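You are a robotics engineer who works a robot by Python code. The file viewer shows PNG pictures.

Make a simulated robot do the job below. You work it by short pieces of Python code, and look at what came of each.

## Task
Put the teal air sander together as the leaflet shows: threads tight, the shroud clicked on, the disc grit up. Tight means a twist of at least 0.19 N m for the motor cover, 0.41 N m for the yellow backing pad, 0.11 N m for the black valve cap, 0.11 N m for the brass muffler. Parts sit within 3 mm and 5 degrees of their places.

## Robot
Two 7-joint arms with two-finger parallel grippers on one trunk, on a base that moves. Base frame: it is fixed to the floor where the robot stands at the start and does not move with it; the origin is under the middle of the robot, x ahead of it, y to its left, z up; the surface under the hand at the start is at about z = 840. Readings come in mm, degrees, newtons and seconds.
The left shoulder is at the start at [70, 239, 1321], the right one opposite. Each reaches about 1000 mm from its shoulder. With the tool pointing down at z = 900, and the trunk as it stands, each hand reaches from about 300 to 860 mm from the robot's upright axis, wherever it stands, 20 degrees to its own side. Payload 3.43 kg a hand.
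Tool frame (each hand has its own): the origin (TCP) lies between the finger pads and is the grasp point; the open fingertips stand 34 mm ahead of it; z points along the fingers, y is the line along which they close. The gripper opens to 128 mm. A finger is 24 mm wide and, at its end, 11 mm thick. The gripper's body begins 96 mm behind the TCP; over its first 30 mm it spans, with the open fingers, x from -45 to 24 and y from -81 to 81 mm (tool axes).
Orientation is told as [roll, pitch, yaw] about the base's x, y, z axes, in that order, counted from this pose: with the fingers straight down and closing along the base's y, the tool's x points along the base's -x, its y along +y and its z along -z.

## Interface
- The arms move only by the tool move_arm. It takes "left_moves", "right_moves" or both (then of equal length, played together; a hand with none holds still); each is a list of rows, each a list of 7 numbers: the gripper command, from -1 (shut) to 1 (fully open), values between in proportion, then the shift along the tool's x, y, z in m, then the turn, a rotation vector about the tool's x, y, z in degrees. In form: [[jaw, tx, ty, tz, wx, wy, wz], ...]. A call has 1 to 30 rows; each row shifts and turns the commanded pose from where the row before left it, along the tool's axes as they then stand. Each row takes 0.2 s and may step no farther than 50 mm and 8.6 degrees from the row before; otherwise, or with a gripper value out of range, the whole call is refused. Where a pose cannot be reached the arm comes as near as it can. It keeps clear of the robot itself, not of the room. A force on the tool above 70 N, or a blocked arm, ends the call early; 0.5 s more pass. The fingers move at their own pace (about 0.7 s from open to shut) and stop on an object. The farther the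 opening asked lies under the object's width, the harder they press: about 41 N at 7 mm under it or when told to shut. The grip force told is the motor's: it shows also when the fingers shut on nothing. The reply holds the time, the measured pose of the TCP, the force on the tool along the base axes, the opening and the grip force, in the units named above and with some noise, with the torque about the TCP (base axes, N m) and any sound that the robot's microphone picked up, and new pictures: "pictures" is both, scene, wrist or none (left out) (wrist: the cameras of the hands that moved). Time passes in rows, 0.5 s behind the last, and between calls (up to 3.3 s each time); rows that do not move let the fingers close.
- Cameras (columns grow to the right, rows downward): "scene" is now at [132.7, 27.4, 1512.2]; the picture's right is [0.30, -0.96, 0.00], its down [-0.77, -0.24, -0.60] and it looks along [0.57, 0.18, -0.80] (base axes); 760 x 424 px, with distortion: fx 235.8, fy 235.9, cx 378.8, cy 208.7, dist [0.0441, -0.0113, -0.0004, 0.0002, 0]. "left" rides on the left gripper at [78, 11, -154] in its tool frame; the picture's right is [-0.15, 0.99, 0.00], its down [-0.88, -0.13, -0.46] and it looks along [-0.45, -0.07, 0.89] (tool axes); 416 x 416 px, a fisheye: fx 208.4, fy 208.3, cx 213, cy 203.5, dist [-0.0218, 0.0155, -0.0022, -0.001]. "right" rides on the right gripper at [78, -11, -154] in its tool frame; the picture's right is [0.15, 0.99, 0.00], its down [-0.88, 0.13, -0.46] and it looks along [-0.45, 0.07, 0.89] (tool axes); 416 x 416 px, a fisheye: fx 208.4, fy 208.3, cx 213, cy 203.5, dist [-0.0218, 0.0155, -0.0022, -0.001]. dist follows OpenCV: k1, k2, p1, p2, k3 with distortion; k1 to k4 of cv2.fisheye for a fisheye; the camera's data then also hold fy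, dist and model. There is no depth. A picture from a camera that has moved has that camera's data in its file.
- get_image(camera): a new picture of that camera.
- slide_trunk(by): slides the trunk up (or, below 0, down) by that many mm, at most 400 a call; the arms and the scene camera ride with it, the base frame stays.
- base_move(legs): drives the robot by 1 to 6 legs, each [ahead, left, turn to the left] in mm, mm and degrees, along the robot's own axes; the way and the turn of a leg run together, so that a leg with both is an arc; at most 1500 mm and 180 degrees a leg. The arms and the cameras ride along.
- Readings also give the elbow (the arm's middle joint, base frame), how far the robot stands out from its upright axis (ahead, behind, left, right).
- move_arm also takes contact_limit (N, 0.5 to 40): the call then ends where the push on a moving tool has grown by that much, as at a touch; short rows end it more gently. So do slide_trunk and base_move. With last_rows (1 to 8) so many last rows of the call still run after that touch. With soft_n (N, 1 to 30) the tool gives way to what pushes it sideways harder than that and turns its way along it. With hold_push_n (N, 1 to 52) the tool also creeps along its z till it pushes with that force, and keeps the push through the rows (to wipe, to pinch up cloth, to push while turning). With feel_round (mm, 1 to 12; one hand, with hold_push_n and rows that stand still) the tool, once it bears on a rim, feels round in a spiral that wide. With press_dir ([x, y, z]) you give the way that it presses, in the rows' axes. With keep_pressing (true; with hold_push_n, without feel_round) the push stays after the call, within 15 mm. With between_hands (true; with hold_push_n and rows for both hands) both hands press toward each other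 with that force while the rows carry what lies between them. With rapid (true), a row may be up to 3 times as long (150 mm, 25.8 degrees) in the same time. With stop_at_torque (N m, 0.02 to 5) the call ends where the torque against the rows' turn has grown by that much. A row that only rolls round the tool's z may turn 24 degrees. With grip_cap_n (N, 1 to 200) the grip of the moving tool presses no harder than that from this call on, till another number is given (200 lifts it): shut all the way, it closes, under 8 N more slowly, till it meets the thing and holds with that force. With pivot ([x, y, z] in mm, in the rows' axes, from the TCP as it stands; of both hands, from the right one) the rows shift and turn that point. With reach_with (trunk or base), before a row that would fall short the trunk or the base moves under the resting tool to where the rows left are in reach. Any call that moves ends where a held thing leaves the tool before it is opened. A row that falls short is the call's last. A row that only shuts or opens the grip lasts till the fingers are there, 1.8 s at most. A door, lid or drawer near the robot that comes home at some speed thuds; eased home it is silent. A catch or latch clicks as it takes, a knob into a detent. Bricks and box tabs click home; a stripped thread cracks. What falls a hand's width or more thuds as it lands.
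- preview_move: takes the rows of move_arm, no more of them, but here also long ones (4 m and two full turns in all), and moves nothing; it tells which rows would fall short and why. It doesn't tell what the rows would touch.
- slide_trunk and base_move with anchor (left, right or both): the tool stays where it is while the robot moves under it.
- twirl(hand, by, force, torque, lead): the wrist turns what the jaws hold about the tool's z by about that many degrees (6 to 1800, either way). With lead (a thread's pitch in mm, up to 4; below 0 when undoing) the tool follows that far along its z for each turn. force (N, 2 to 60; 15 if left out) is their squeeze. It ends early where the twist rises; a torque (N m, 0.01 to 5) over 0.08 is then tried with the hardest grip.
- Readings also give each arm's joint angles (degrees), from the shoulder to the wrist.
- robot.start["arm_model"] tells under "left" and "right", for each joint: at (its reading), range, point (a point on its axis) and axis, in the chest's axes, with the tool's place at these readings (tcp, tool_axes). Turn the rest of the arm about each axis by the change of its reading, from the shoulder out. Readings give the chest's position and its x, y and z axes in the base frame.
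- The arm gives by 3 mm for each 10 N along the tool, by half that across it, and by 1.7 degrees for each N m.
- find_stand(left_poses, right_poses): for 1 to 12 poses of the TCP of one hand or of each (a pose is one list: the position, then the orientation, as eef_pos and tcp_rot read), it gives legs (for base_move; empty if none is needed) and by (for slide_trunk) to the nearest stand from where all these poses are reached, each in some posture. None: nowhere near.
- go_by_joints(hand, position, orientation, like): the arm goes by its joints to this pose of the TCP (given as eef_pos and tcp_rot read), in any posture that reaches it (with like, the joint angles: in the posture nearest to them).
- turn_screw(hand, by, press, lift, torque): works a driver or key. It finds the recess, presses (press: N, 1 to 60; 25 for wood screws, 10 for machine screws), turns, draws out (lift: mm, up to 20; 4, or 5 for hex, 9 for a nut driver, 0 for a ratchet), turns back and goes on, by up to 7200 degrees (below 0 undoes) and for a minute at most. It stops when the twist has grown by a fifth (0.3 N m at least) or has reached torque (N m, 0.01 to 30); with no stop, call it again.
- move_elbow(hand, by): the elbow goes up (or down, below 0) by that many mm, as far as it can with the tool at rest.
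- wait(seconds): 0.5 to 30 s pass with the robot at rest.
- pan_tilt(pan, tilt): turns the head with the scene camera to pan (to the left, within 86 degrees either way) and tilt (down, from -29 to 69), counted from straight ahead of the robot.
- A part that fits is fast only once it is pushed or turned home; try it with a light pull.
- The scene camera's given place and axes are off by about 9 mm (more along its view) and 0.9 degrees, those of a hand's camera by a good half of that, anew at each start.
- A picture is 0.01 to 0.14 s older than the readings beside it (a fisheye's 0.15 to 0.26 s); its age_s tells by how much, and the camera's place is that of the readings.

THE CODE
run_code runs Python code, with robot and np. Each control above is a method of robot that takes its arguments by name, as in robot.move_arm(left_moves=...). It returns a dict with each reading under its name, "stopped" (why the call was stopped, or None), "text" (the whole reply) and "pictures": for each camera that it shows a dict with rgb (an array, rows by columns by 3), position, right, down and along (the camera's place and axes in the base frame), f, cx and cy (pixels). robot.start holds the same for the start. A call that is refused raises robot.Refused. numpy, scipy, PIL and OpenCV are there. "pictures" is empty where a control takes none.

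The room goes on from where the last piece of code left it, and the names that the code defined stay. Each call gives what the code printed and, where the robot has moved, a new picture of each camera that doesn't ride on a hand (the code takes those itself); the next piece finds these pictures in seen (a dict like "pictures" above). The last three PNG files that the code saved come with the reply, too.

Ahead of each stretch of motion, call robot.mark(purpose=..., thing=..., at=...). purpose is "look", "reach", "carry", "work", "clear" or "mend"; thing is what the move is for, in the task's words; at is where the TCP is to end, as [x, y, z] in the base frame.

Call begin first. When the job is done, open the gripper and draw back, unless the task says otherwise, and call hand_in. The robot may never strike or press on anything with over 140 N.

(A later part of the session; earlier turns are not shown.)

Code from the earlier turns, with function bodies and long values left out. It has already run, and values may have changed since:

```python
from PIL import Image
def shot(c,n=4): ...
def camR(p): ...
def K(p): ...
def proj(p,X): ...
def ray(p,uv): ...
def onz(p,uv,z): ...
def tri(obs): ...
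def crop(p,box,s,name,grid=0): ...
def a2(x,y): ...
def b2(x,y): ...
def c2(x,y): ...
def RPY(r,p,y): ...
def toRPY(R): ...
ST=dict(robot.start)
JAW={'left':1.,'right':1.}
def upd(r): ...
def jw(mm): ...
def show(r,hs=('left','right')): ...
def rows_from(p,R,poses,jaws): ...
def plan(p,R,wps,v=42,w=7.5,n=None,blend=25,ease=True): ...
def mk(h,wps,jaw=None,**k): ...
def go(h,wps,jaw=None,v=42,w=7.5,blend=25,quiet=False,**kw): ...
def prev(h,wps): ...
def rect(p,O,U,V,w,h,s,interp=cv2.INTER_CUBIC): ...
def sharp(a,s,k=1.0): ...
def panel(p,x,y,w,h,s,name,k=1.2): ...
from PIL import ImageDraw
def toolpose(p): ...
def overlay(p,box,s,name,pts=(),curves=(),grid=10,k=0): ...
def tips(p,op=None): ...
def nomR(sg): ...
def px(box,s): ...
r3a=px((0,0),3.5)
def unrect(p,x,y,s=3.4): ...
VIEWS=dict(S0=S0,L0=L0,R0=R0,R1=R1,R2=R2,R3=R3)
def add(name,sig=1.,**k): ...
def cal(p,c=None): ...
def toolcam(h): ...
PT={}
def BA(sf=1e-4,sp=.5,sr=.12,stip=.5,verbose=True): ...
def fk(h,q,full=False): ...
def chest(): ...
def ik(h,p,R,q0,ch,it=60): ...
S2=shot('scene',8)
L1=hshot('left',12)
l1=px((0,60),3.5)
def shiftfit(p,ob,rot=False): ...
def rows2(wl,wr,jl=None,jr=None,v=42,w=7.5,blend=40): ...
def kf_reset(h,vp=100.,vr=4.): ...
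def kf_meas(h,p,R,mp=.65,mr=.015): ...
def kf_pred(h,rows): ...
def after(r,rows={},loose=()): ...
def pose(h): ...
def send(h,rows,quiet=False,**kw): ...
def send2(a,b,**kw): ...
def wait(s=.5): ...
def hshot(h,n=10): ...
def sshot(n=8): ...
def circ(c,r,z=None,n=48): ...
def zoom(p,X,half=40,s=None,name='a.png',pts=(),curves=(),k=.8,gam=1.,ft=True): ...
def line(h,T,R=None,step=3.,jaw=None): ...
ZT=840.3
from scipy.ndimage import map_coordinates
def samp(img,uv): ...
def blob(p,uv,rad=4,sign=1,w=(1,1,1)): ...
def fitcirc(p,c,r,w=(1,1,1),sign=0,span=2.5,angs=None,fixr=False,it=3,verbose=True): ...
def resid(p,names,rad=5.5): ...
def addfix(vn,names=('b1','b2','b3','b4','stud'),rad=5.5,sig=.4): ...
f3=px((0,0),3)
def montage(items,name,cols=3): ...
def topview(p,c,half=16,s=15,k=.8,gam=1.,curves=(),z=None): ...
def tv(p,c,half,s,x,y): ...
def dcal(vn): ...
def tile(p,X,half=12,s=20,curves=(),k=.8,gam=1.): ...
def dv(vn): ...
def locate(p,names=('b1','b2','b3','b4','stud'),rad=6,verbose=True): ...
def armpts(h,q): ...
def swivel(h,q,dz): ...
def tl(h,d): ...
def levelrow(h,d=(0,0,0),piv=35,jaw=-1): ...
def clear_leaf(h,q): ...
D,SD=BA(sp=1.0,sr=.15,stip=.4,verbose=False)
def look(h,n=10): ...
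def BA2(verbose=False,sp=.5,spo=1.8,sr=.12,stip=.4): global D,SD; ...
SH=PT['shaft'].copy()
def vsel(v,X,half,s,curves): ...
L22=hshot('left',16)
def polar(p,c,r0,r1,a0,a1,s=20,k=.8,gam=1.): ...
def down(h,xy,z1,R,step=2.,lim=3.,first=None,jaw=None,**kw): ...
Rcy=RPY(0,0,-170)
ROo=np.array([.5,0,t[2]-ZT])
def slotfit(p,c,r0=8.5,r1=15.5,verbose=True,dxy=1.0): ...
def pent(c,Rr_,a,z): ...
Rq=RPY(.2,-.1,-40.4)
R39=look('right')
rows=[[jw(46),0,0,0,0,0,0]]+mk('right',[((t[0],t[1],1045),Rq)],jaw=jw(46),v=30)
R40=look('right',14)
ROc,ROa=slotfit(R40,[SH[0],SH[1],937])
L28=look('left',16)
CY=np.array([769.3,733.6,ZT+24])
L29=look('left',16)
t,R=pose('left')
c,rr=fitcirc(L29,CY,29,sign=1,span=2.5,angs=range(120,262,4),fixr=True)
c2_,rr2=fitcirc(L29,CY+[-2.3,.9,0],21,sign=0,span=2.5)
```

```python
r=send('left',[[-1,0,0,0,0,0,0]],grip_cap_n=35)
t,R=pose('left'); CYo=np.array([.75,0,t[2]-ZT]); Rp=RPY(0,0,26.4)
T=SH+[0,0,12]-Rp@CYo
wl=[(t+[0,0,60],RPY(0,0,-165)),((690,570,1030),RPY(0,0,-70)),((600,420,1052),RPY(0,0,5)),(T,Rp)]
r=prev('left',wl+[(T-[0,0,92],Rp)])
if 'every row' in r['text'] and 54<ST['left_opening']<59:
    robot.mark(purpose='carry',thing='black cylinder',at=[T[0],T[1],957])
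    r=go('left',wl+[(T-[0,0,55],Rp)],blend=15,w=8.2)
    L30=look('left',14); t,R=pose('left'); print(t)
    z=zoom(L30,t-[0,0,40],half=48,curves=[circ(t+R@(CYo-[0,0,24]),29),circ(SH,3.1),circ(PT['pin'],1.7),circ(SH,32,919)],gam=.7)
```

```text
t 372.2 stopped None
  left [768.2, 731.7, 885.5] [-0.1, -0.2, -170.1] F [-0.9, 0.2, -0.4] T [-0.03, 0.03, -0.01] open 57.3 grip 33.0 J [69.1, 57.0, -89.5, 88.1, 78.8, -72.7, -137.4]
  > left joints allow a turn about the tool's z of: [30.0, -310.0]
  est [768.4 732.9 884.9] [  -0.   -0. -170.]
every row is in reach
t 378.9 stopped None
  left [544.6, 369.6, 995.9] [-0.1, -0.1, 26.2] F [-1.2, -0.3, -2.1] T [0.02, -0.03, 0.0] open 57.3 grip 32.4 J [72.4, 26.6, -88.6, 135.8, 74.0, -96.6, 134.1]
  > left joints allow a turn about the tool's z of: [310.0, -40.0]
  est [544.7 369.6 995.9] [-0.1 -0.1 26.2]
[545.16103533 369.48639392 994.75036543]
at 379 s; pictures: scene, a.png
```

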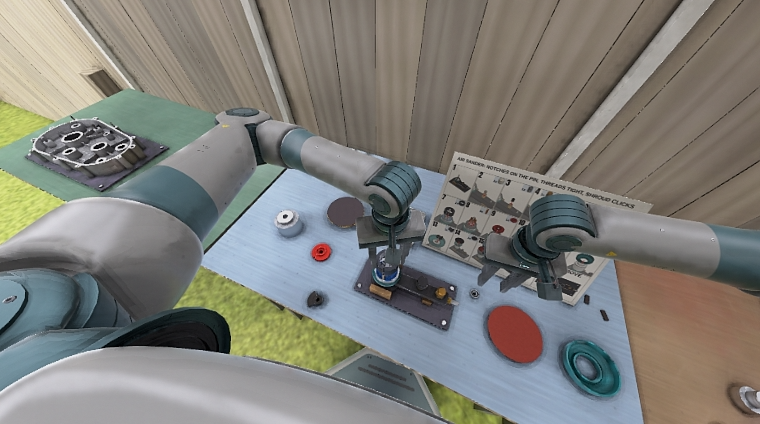

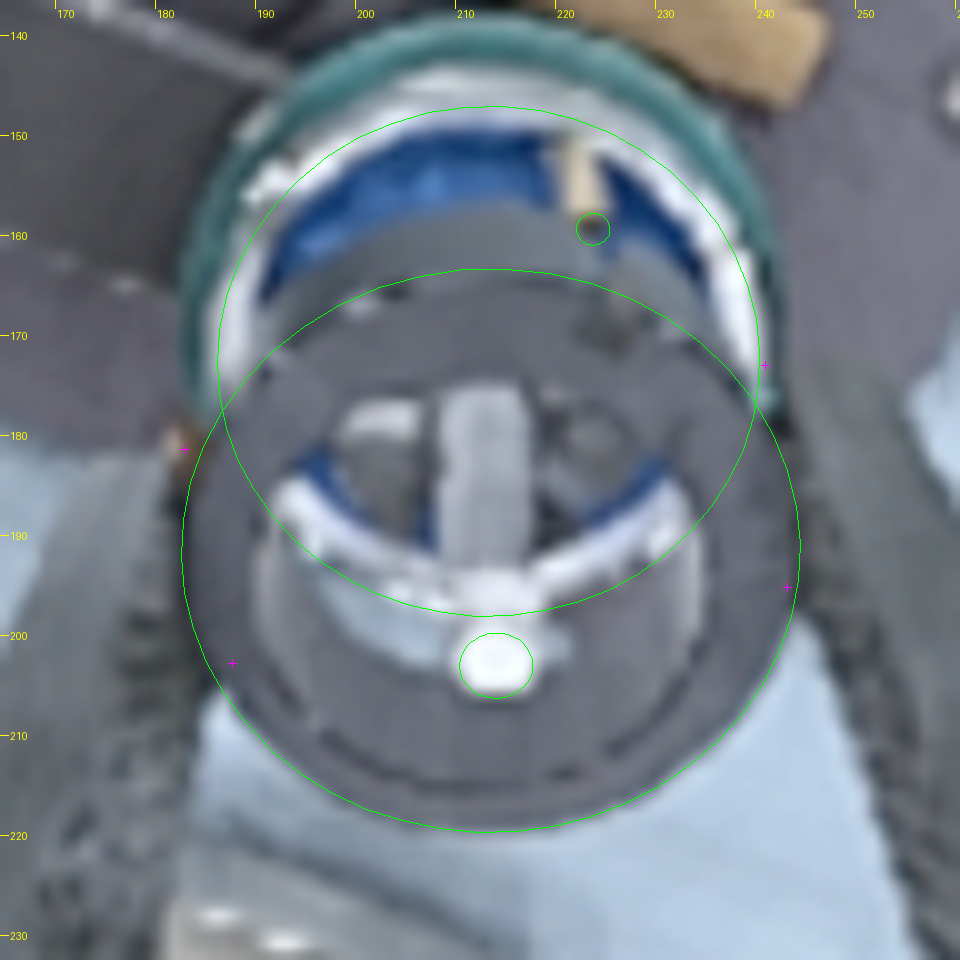

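```python
r=down('left',(544.8,369.7),952,Rp,step=1.6,first=992,lim=4)
L31=look('left',14); t,R=pose('left'); print(t,ST['left_ft_force'],ST['left_wrist_torque'],'bottom',t[2]-CYo[2])
z=zoom(L31,t-[0,0,30],half=48,curves=[circ(t+R@(CYo-[0,0,24]),29),circ(SH,3.1),circ(PT['pin'],1.7),circ(SH,32,919)],gam=.7)
```

```text
t 385.2 stopped stopped in row 26 (left hand): the force on the tool changed by as much as was asked; the commanded pose now lies on the row's line, as far along as the tool got
  left [545.0, 369.0, 957.9] [-0.2, 0.0, 26.7] F [-0.2, -0.7, -0.6] T [0.02, -0.01, 0.01] open 57.3 grip 32.0 J [69.0, 27.1, -92.0, 133.8, 68.2, -94.6, 132.7]
  > left joints allow a turn about the tool's z of: [330.0, -50.0]
  > stopped in row 26 (left hand): the force on the tool changed by as much as was asked; the commanded pose now lies on the row's line, as far along as the tool got
  est [545.  369.  957.9] [-0.2  0.  26.7]
[544.66124416 369.65224163 957.32058195] [0.5, 0.4, -0.6] [-0.02, -0.01, -0.01] bottom 912.7522750144263
at 386 s; pictures: scene, a.png
```

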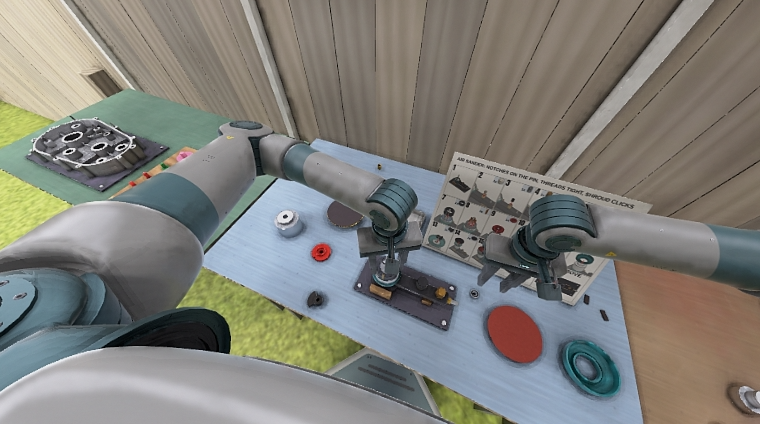

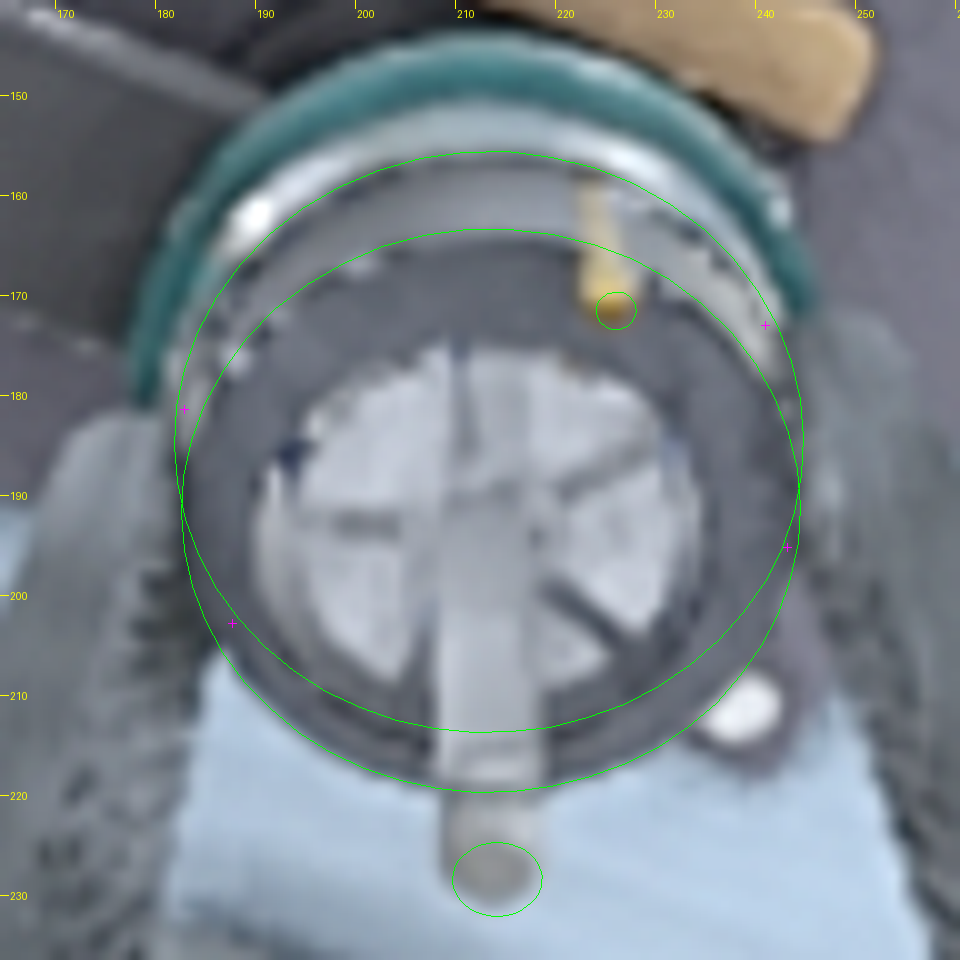

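```python
t,R=pose('left')
robot.mark(purpose='clear',thing='black cylinder',at=[620,385,1030])
rows=[[jw(72),0,0,0,0,0,0]]+mk('left',[((t[0],t[1],1040),Rp),((618,385,1030),RPY(0,0,10))],jaw=jw(72),v=34,blend=12)
r=send('left',rows,quiet=True)
L32=look('left',20); t,R=pose('left')
ROc,ROa=slotfit(L32,[SH[0],SH[1],937])
def slotlines(c,a,r0=7.3,r1=17.6): return [np.array([c+r_*np.array([np.cos(x),np.sin(x),0]) for r_ in(r0,r1)]) for x in np.radians(a+72*np.arange(5))]
montage([topview(L32,[SH[0],SH[1],937],half=32,s=11),topview(L32,[SH[0],SH[1],937],half=32,s=11,curves=slotlines(ROc,ROa))],'a.png')
s8=px((280,140),8)
VN=[]
for uvs in[((1297,546),(248,212),(545,637)),((1355,549),(318,238),(585,637))]: pass
for k,(a_,b_) in enumerate(zip([(515,303),(448,281),(378,258),(316,236),(246,210)],[(543,638),(585,638),(627,638),(668,637),(711,635)])):
    print(onz(cal(S2),s8(*a_),862).round(),onz(cal(L1),l1(*b_),862).round())
```

```text
slots [543.82 369.45 937.  ] 66.4 -131.8
[865. 633. 862.] [866. 630. 862.]
[869. 669. 862.] [870. 670. 862.]
[872. 707. 862.] [875. 708. 862.]
[877. 742. 862.] [879. 745. 862.]
[882. 782. 862.] [882. 784. 862.]
at 388 s; pictures: scene, a.png
```

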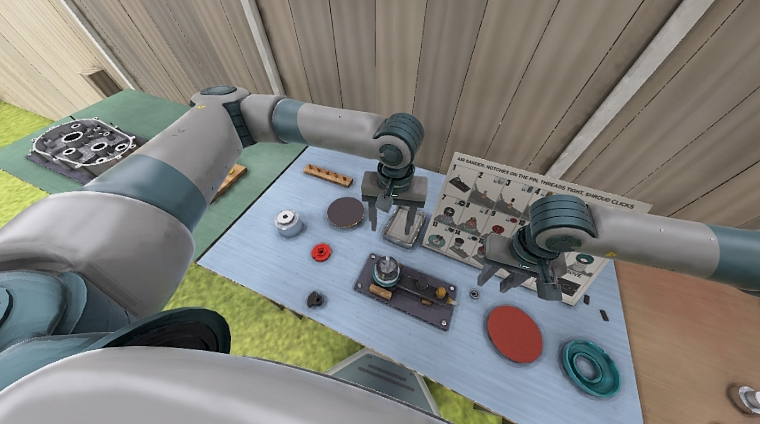

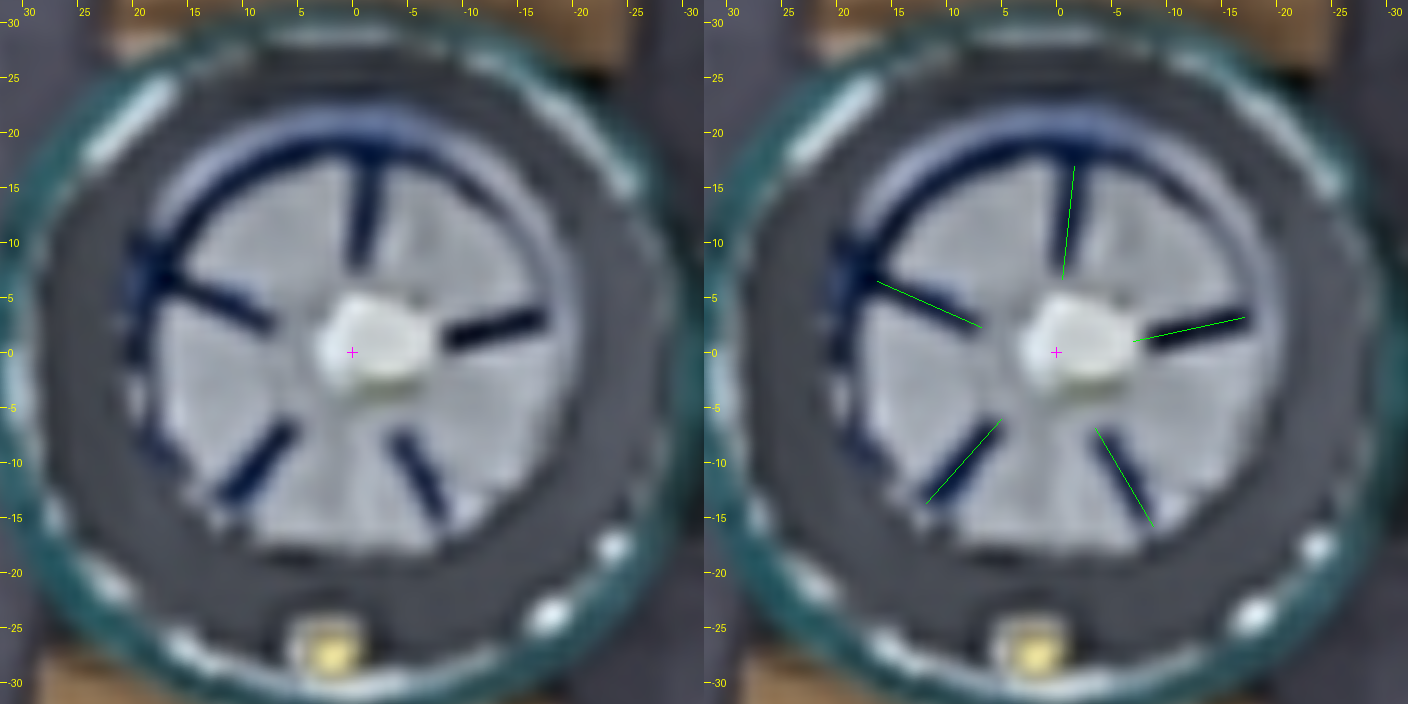

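```python
Rv=RPY(0,0,-96.2)
robot.mark(purpose='reach',thing='vane',at=[865.5,631,890])
r=go('left',[((790,560,990),RPY(0,0,-65)),((865.5,631,935),Rv)],jaw=jw(30),w=8.2)
L33=look('left',16); t,R=pose('left'); print(t)
crop(L33,(0,0,416,300),3,'a.png',20)
z=zoom(L33,[870,665,860],half=55,name='b.png')
```

```text
t 392.0 stopped None
  left [865.2, 630.7, 936.7] [0.0, -0.1, -96.1] F [0.3, 1.2, -1.2] T [-0.01, -0.01, 0.0] open 29.9 grip 0.1 J [76.9, 41.0, -90.3, 75.0, 82.6, -78.5, -61.4]
  > left joints allow a turn about the tool's z of: [110.0, -230.0]
  est [865.2 630.7 936.5] [  0.   -0.1 -96.1]
[865.29131104 631.71453925 935.45136485]
at 393 s; pictures: scene, a.png, b.png
```

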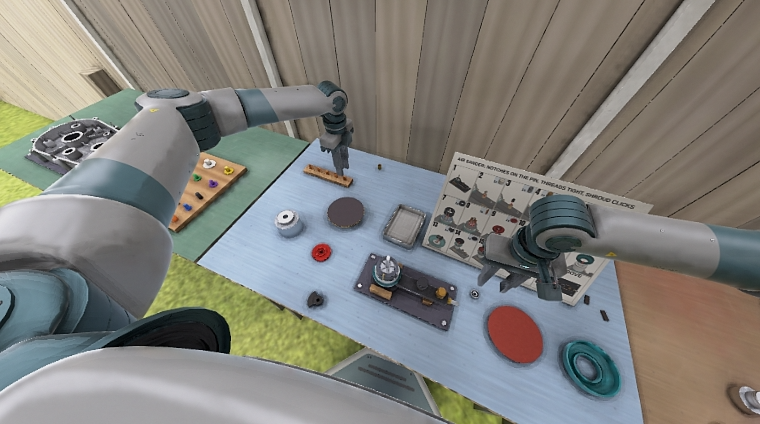

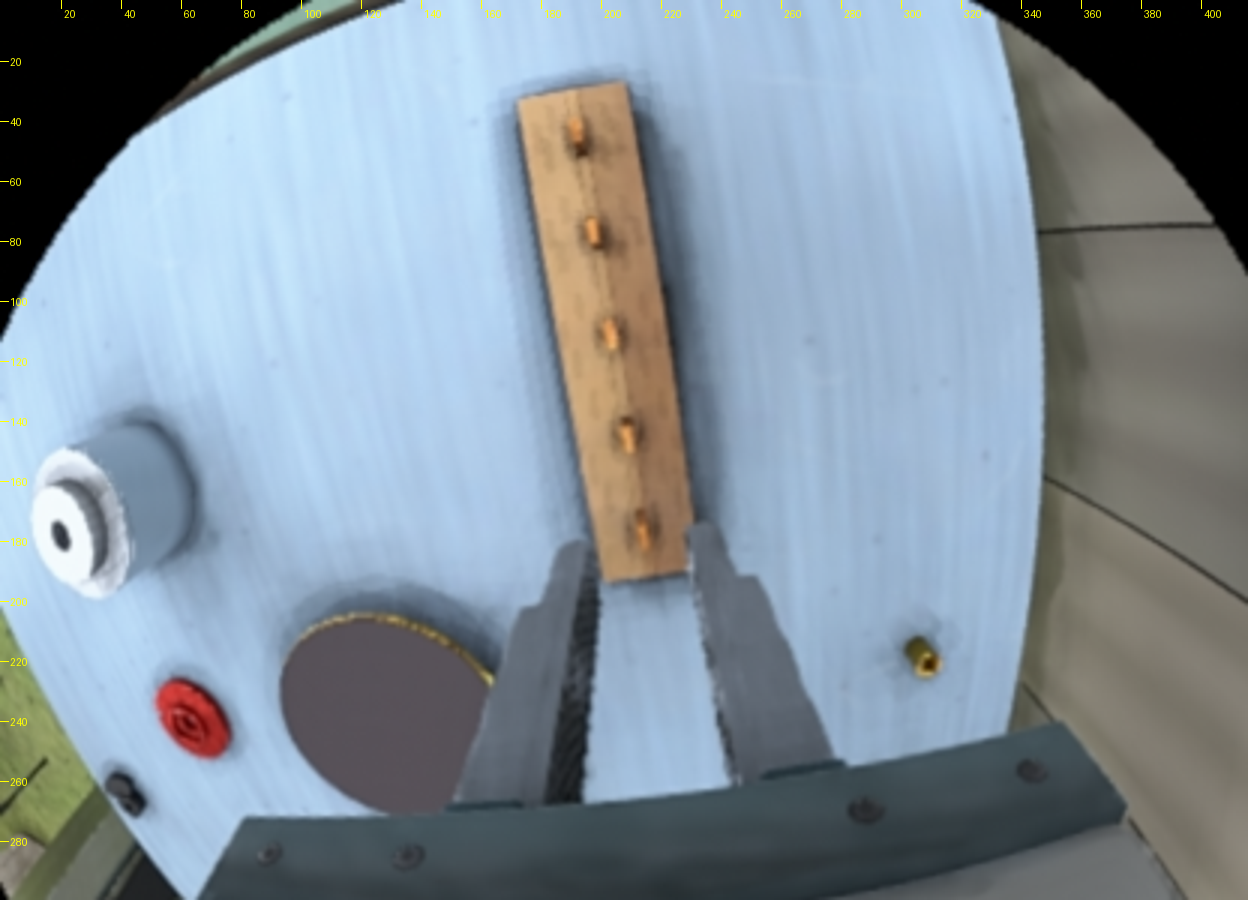

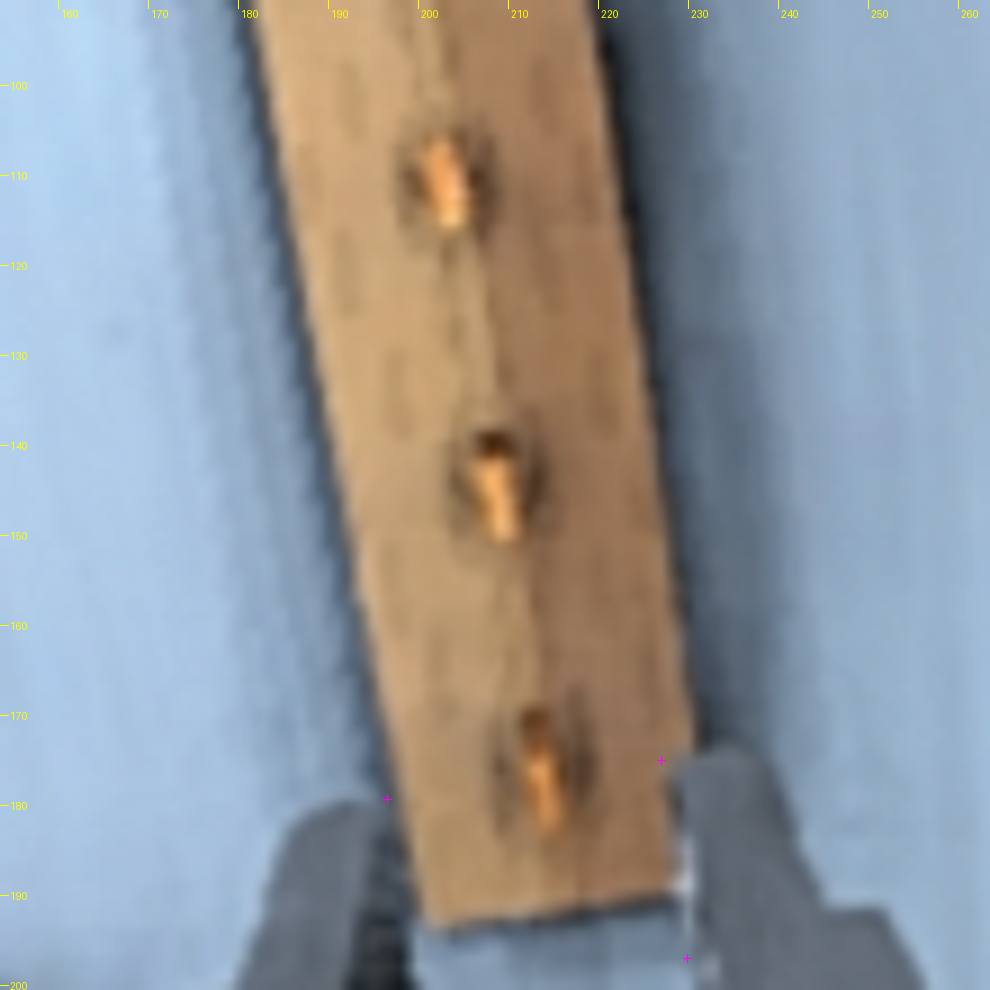

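```python
z33=z
VIEWS['L33']=L33; add('spacer',.6,L33=f3(924,657)); add('cover',.5,L33=f3(61,536)); add('red',.6,L33=f3(189,722))
add('rackA',.5,L33=z33(428,928),L2=r3a(1248,482),L22=f3(890,530))
add('rackB',.5,L33=z33(680,903),L2=r3a(1232,584))
BA2(); print(PT['rackA'].round(1),PT['rackB'].round(1),SD['rackA'].round(1),PT['spacer'].round(1),PT['cover'].round(1))
q=dcal('L33')
VT=ZT+24
tops=[onz(cal(L33),z33(*uv),VT) for uv in((548,790),(500,500),(447,182))]+[onz(cal(L33),f3(*uv),VT) for uv in((594,232),(577,131))]
print(np.round(tops,1))
ur=tops[4]-tops[0]; ur/=np.linalg.norm(ur); print(np.degrees(np.arctan2(ur[1],ur[0])))
def vbox(c,u,w=10.5,h0=ZT,h1=VT): return np.array([[*(c[:2]+u[:2]*a),z_] for a,z_ in((-w/2,h1),(w/2,h1),(w/2,h0),(-w/2,h0),(-w/2,h1))])
cv=[vbox(c,ur,h0=PT['rackA'][2]) for c in tops]
montage([tile(dv(v),tops[0]*.6+tops[1]*.4,half=24,s=10,curves=cv if k else []) for k in(0,1) for v in('L2','L22','L33')],'a.png')
```

```text
cost 105.4 851 351
left [-1.26 -1.74 -3.22 -0.32  0.32  0.36 -0.  ]
right [ 2.4  -3.41 16.66 -0.41  0.27  0.03  0.  ]
[842.8 607.5 851.5] [880.  602.5 853.7] [0.7 0.7 1.3] [982.2 527.8 848.5] [618.5 721.1 904.1]
[[865.9 628.1 864.3]
 [869.8 666.6 864.3]
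 [873.9 706.4 864.3]
 [878.  744.4 864.3]
 [882.2 784.  864.3]]
84.004058923795
at 393 s; pictures: t.png, a.png
```

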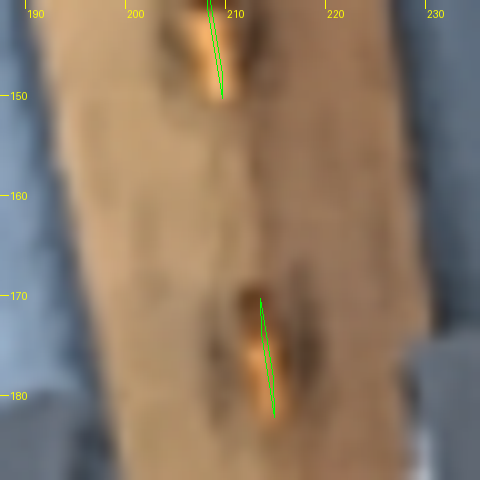

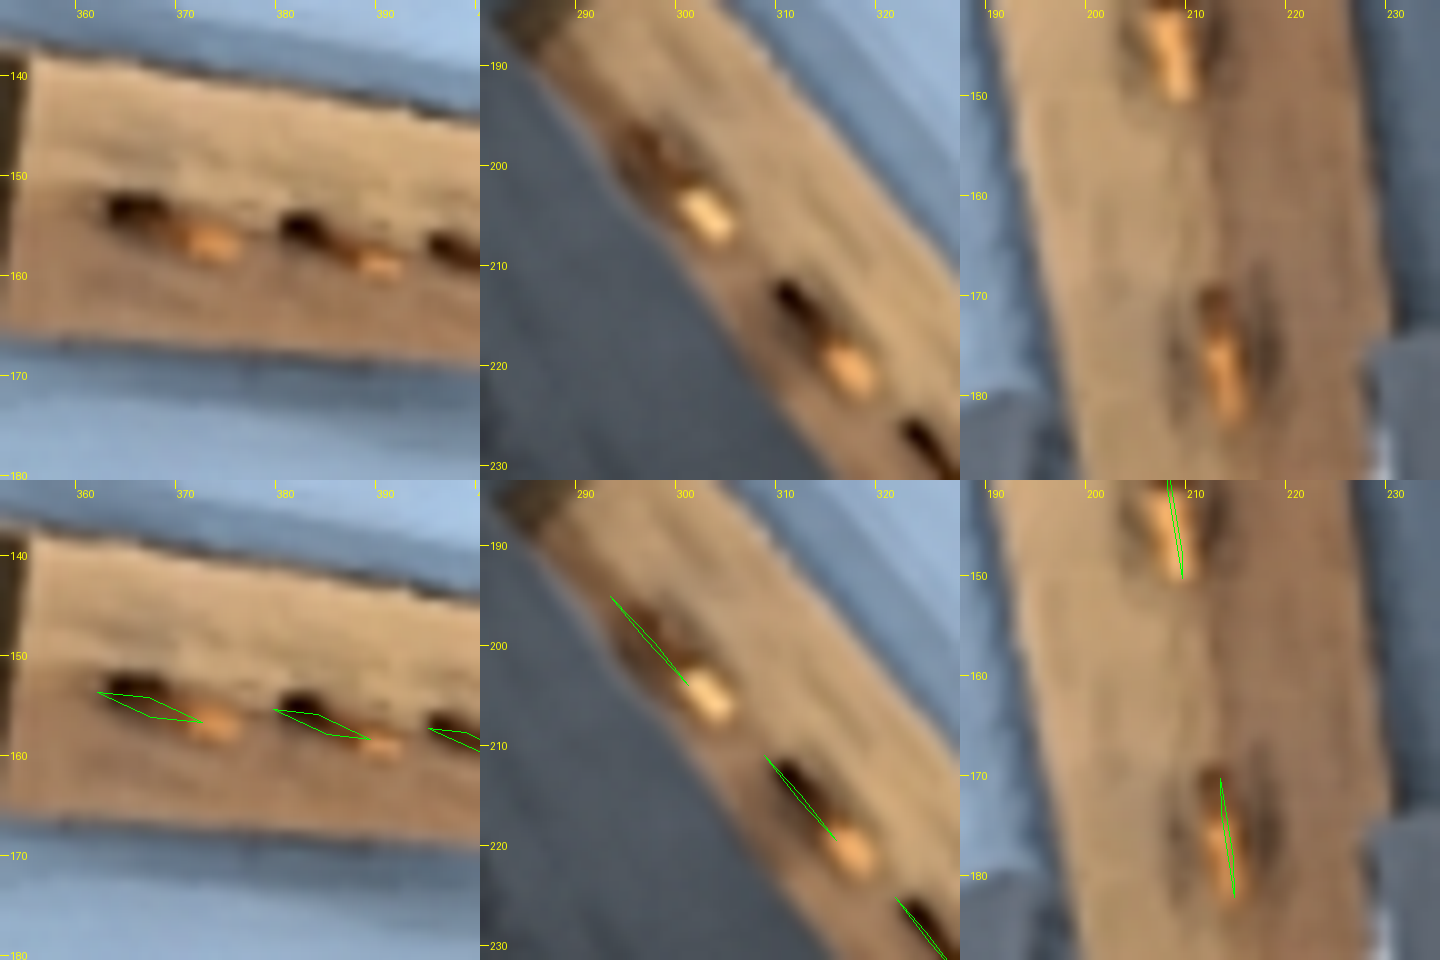

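```python
add('v1',.45,L2=(373.8,156.8),L22=(303.2,205.2),L33=z33(548,790)); add('v2',.45,L2=(390.5,159),L22=(317.5,220.6),L33=z33(500,500))
BA2(); print(PT['v1'].round(1),PT['v2'].round(1),SD['v1'].round(1),PT['rackA'].round(1),PT['rackB'].round(1),(camR(L33)@D['L33'][:3]).round(1))
VT=(PT['v1'][2]+PT['v2'][2])/2
tops=[onz(cal(L33),z33(*uv),VT) for uv in((548,790),(500,500),(447,182))]+[onz(cal(L33),f3(*uv),VT) for uv in((594,232),(577,131))]
print(np.round(tops,1))
montage([topview(L33,c,half=12,s=12,k=1.) for c in tops],'a.png',cols=5)
```

```text
cost 108.9 863 357
left [-1.34 -1.67 -3.09 -0.3   0.33  0.37 -0.  ]
right [ 2.42 -3.41 16.68 -0.41  0.26  0.04  0.  ]
[865.7 630.6 871.2] [869.7 667.9 871.4] [0.6 0.7 1.1] [842.8 607.6 851.7] [880.  602.8 854.3] [-0.2 -0.1 -0. ]
[[866.4 630.6 871.3]
 [870.2 668.  871.3]
 [874.2 706.5 871.3]
 [878.1 743.3 871.3]
 [882.3 781.8 871.3]]
at 393 s; pictures: a.png
```

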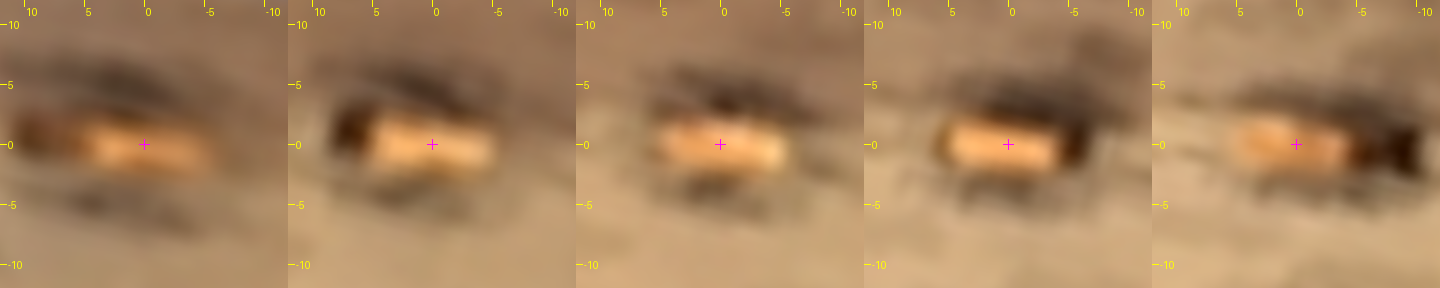

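```python
VX=-5.3; VZ=862.5+34
def vgrasp(k): return np.array([*(tops[k][:2]-(Rv@[VX,0,0])[:2]),VZ])
t,R=toolpose(L22)
cv=[np.array([t+R@[x,sy*40.8,z_] for z_ in(34,0,-30,-60)]) for x in(-12,12) for sy in(-1,1)]
overlay(cal(L22),(140,160,300,280),6,'b.png',[],cv)
r=go('left',[(vgrasp(0),Rv)],jaw=jw(16),v=16,quiet=True)
L34=look('left',16); t,R=pose('left'); print(t,ST['left_opening'])
def vmodel(t,R,x=VX,y=0,zt=25.2,w=9.7,h=24): return [np.array([t+R@[x+a,y,z_] for a,z_ in((-w/2,zt),(w/2,zt),(w/2,zt+h))])]
def toolview(p,zt,half=14,s=16,x0=0,gam=.8,k=1.,curves=(),y0=0):
    """rectified on the tool plane z=zt: up = tool +x (camera side), right = tool +y"""
    t,R=toolpose(p); q=cal(p); q['rgb']=sharp(p['rgb'],1.,k) if k else p['rgb']; c=t+R@[x0,y0,zt]
    a=rect(q,c+R@[half,-half,0],R[:,1],-R[:,0],2*half,2*half,s); im=Image.fromarray(((a/255.)**gam*255).astype(np.uint8)); d=ImageDraw.Draw(im); m=half*s
    for cv in curves:
        v=ray(q,proj(q,cv)); lam=((c-q['position'])@R[:,2])/(v@R[:,2]); X=(q['position']+v*lam[:,None]-c)@R
        d.line([(m+y*s,m-x*s) for x,y,_ in X],fill=(0,255,0))
    st=2 if half<16 else 5
    for u in range(-int(half/st)*st,int(half)+1,st):
        d.line([(m+u*s,0),(m+u*s,6)],fill=(255,255,0)); d.text((m+u*s+2,6),str(round(u+y0,1)),fill=(255,255,0)); d.line([(0,m-u*s),(6,m-u*s)],fill=(255,255,0)); d.text((8,m-u*s-5),str(round(u+x0,1)),fill=(255,255,0))
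    d.line([(m-4,m),(m+4,m)],fill=(255,0,255)); d.line([(m,m-4),(m,m+4)],fill=(255,0,255))
    return im
montage([toolview(L34,t[2]-VT,half=15,s=20,x0=-4)],'a.png')
```

```text
[867.17889699 635.36246805 896.82537412] 16.2
at 395 s; pictures: scene, b.png, a.png
```

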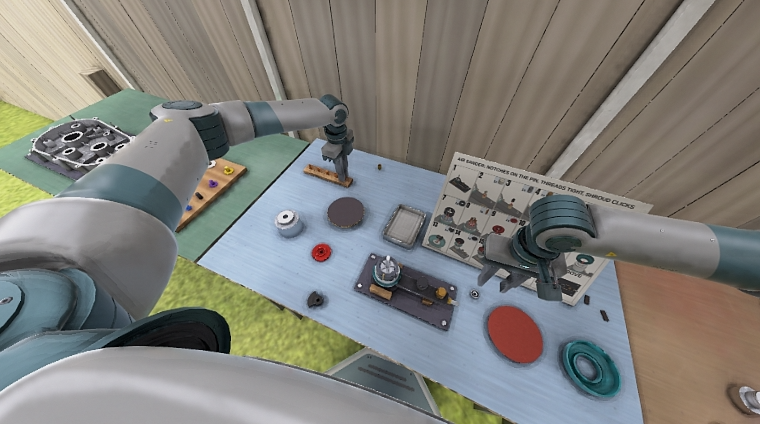

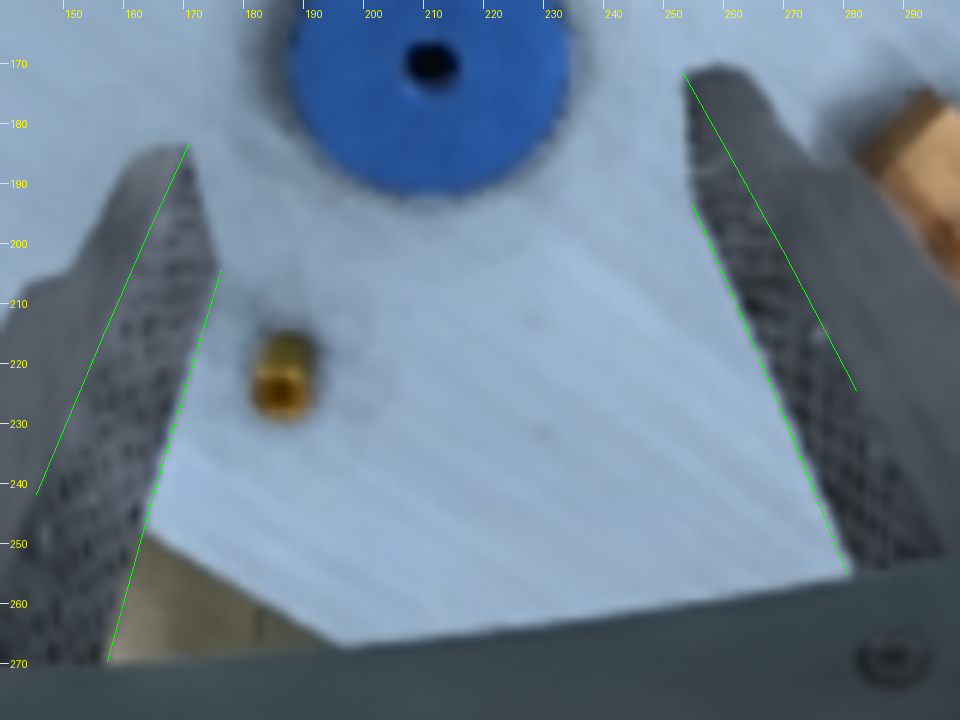

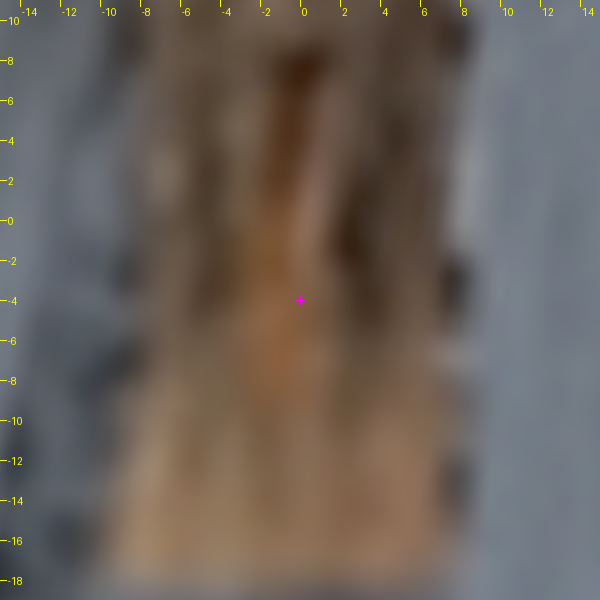

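```python
print(pose('left')[0], toRPY(pose('left')[1]), JAW)
```

```text
[867.17889699 635.36246805 896.82537412] [  0.00413001  -0.04864261 -96.10069773] {'left': -0.75, 'right': -0.375}
at 395 s; pictures: none, as the robot has not moved
```

```python
t,R=pose('left')
robot.mark(purpose='reach',thing='vane 1',at=list(t))
r=send('left',[[-1,0,0,0,0,0,0]],grip_cap_n=20)
print(r['text'][:900])
p=look('left'); L35=p
Image.fromarray(p['rgb']).resize((832,832),Image.BICUBIC).save('a.png')
toolview(p,34,half=20,s=16,x0=-3).save('b.png')
```

```text
t 395.9 stopped None
  left [868.1, 635.1, 897.2] [0.0, -0.1, -96.3] F [-0.1, 0.6, 1.3] T [0.01, 0.05, 0.04] open 1.9 grip 24.2 J [73.6, 39.4, -90.2, 70.9, 81.4, -75.7, -63.8]
  > left joints allow a turn about the tool's z of: [100.0, -240.0]
  est [867.3 635.3 896.9] [  0.   -0.1 -96.1]
clock: 395.9
left_eef_pos: [868.1, 635.1, 897.2]
left_tcp_rot: [0.0, -0.1, -96.3]
left_ft_force: [-0.1, 0.6, 1.3]
left_mean force: [0.17, -0.08, 0.04]
left_wrist_torque: [0.01, 0.05, 0.04]
left_opening: 1.9
left_grasp_force: 24.2
left_joint angles: [73.6, 39.4, -90.2, 70.9, 81.4, -75.7, -63.8]
left_elbow: [572.6, 784.9, 1223.7]
right_eef_pos: [578.4, 116.5, 969.7]
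right_tcp_rot: [0.0, 0.0, 0.0]
right_ft_force: [0.7, -0.9, -0.2]
right_mean force: [0.25, 0.04, -0.1]
right_wrist_torque: [0.0, 0.01, 0.02]
right_opening: 39.8
right_grasp_force: 0.0
right_joint angles: [74.0, 44.4, -93.6, 135.0, -108.7, 87.7, -88.6]
right_elbow: [549.6, -219.0, 1231.7]
left joints allow a turn about the tool's z of: [100.0, -240.0]
trunk travel left (down, up): [-804.0, 136.0]
robot x, y, heading: [164.5, 293.0, 0.5]
stands out: [770.0, 299.0, 559.0, 587.0]
chest position: [172.1, 295.2, 1323.1]
chest axes: [[
at 396 s; pictures: scene, a.png, b.png
```

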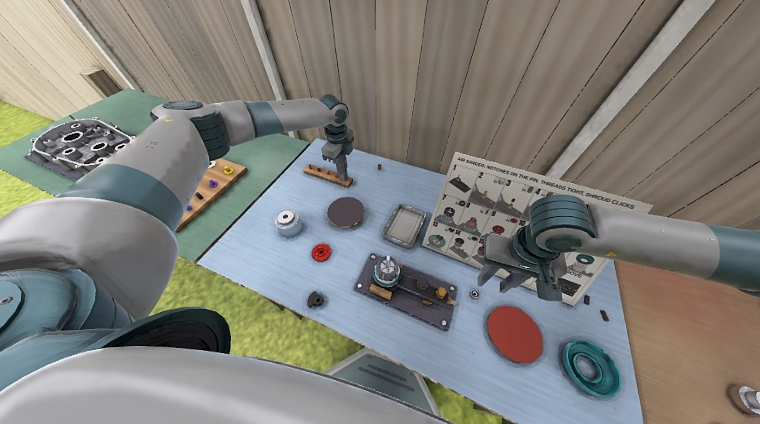

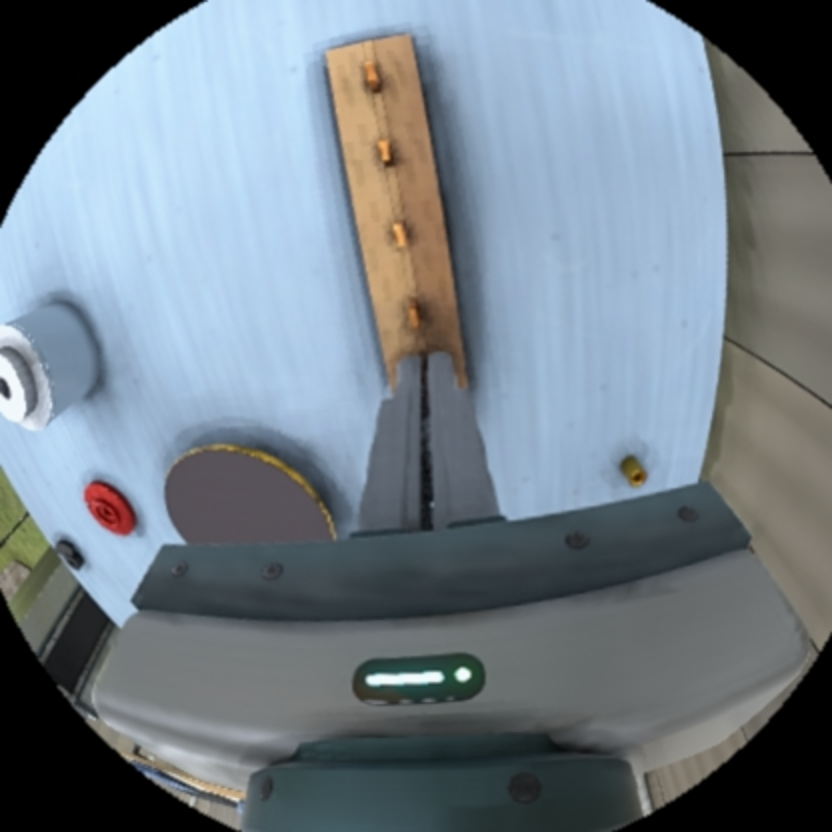

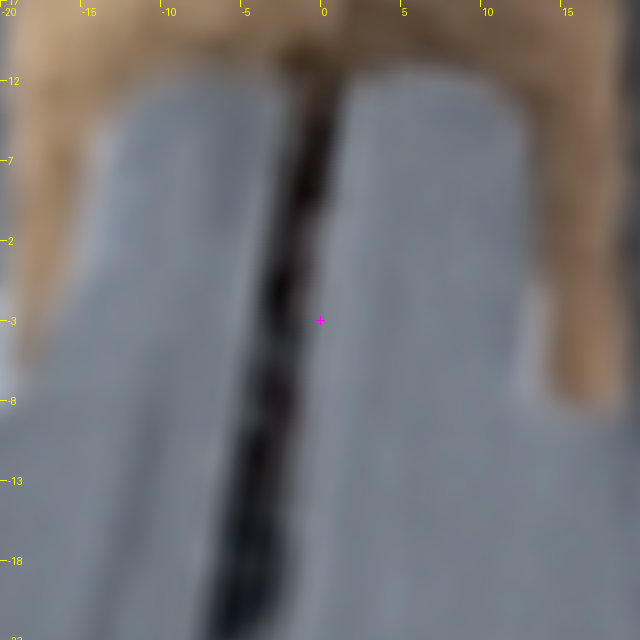

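```python
def slotpose(phi,z,inward=False,r=18.4,c=None):
    c=np.array(SH[:2]) if c is None else np.array(c[:2]); u=np.array([np.cos(np.radians(phi)),np.sin(np.radians(phi))])
    return np.array([*(c+r*u),z]),RPY(0,0,phi if inward else phi-180)
t,R=pose('left')
T1,R1=slotpose(66.4,1035)
wps=[(t+[0,0,45],R),((700,510,1020),RPY(0,0,-105)),(T1,R1)]
r=prev('left',wps)
if 'every row' in r['text']:
    robot.mark(purpose='carry',thing='vane 1 to its rotor slot',at=list(slotpose(66.4,972)[0]))
    rows=line('left',t+[0,0,16],R,step=8)
    p0=t+[0,0,16]
    ps=plan(p0,R,wps)
    rows+=rows_from(p0,R,ps,[-1]*len(ps))
    r=send('left',rows)
    p=look('left'); L36=p
    Image.fromarray(p['rgb']).resize((832,832),Image.BICUBIC).save('a.png')
    c,ph=slotfit(p,[SH[0],SH[1],937]); locate(p)
    topview(p,np.array([SH[0],SH[1],937.]),36,12,gam=.8).save('b.png')
```

```text
every row is in reach
t 400.2 stopped None
  left [552.3, 387.6, 1034.2] [-0.2, 0.1, -113.5] F [0.4, -0.4, -0.4] T [-0.01, 0.0, 0.0] open 1.9 grip 24.3 J [81.6, 29.3, -91.1, 137.3, 81.2, -92.1, -5.7]
  > left joints allow a turn about the tool's z of: [170.0, -180.0]
  est [ 552.2  387.3 1034.4] [  -0.1    0.1 -113.5]
slots [544.66 369.36 937.  ] 64.4 -33.5
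shift [-0.1  -0.96  0.  ] ['b2', 'b4'] [-0.   0.  -0.  -0.1]
at 401 s; pictures: scene, a.png, b.png
```

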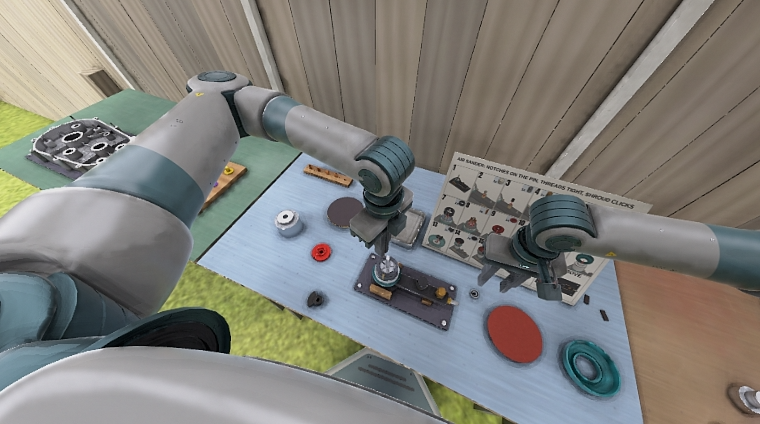

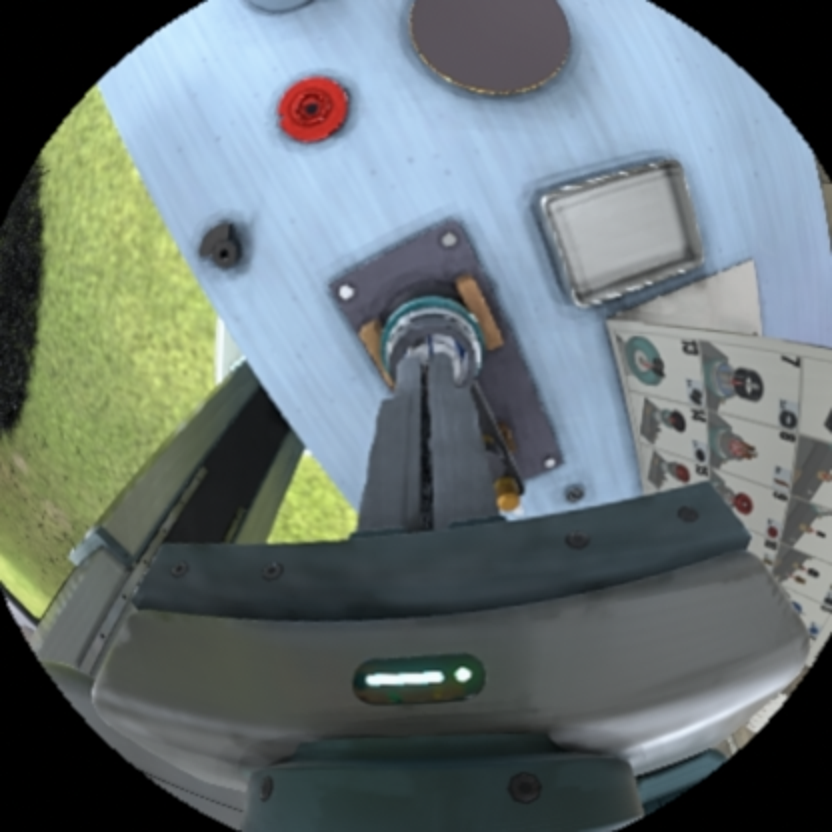

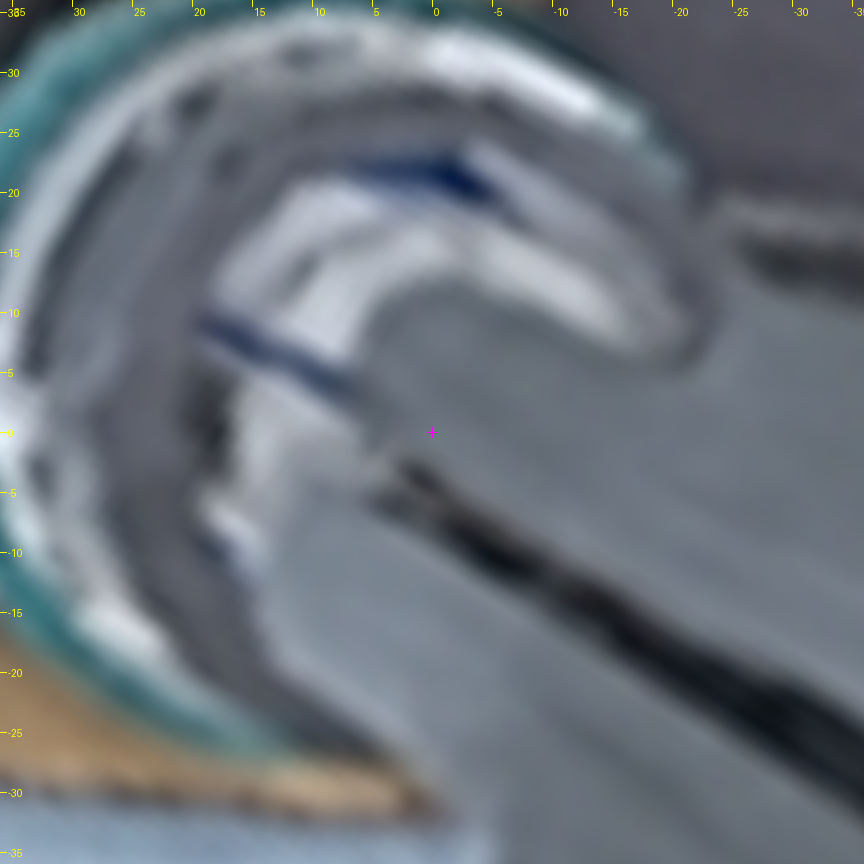

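```python
def slotlat(p,phi,c=None,z=937.,r0=8.5,r1=16.5,verbose=True):
    """sideways offset (toward +phi) of the dark slot from the ray at phi through c"""
    c=np.array([*(SH[:2] if c is None else c[:2]),z]); q=cal(p); g=p['rgb'].astype(float)[...,:2].mean(2)
    u=np.array([np.cos(np.radians(phi)),np.sin(np.radians(phi)),0]); n=np.array([-u[1],u[0],0]); ts=np.arange(-4,4.01,.1); out=[]
    for a,b in((r0,(r0+r1)/2),((r0+r1)/2,r1),(r0,r1)):
        rs=np.linspace(a,b,12); X=c+u*rs[:,None,None]+n*ts[None,:,None]; uv=proj(q,X.reshape(-1,3))
        v=map_coordinates(g,[uv[:,1],uv[:,0]],order=3).reshape(len(rs),-1).mean(0); d=np.gradient(v); i=v[10:-10].argmin()+10
        lo=ts[d[:i].argmin()]; hi=ts[i+d[i:].argmax()]; out.append((ts[i],(lo+hi)/2,hi-lo))
    if verbose: print('slot',phi,np.round(out,2).tolist())
    return (out[2][0]+out[2][1])/2
slotlat(L36,66.4)
t,R=toolpose(L36); print(t,toRPY(R))
u=np.array([np.cos(np.radians(66.4)),np.sin(np.radians(66.4)),0]); n=np.array([-u[1],u[0],0])
S=np.array([SH[0],SH[1],937.])
cur=[np.array([S+u*7.3+n*s,S+u*17.6+n*s]) for s in(-1.45,1.45)]+[circ(SH[:2],17.6,937),circ(SH[:2],29,937)]
toolview(L36,t[2]-937,half=28,s=16,x0=-5,curves=cur).save('a.png')
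print('vane line vs slot', (t+R@[-5.3,0,t[2]-937]-S)@n,(t+R@[-5.3,0,t[2]-937]-S)@u)
crop(seen['scene'],(360,215,410,295),10,'b.png')
p=look('right'); crop(p,(0,0,416,416),2,'c.png')
```

```text
slot 66.4 [[-0.5, -0.5, 3.4], [-0.5, -0.65, 2.9], [-0.5, -0.55, 3.1]]
[ 551.54960338  387.01098793 1033.46749771] [  -0.15573592    0.12060461 -113.53612247]
vane line vs slot 0.8324548292784908 13.900324435414777
at 401 s; pictures: scene, a.png, b.png, c.png
```

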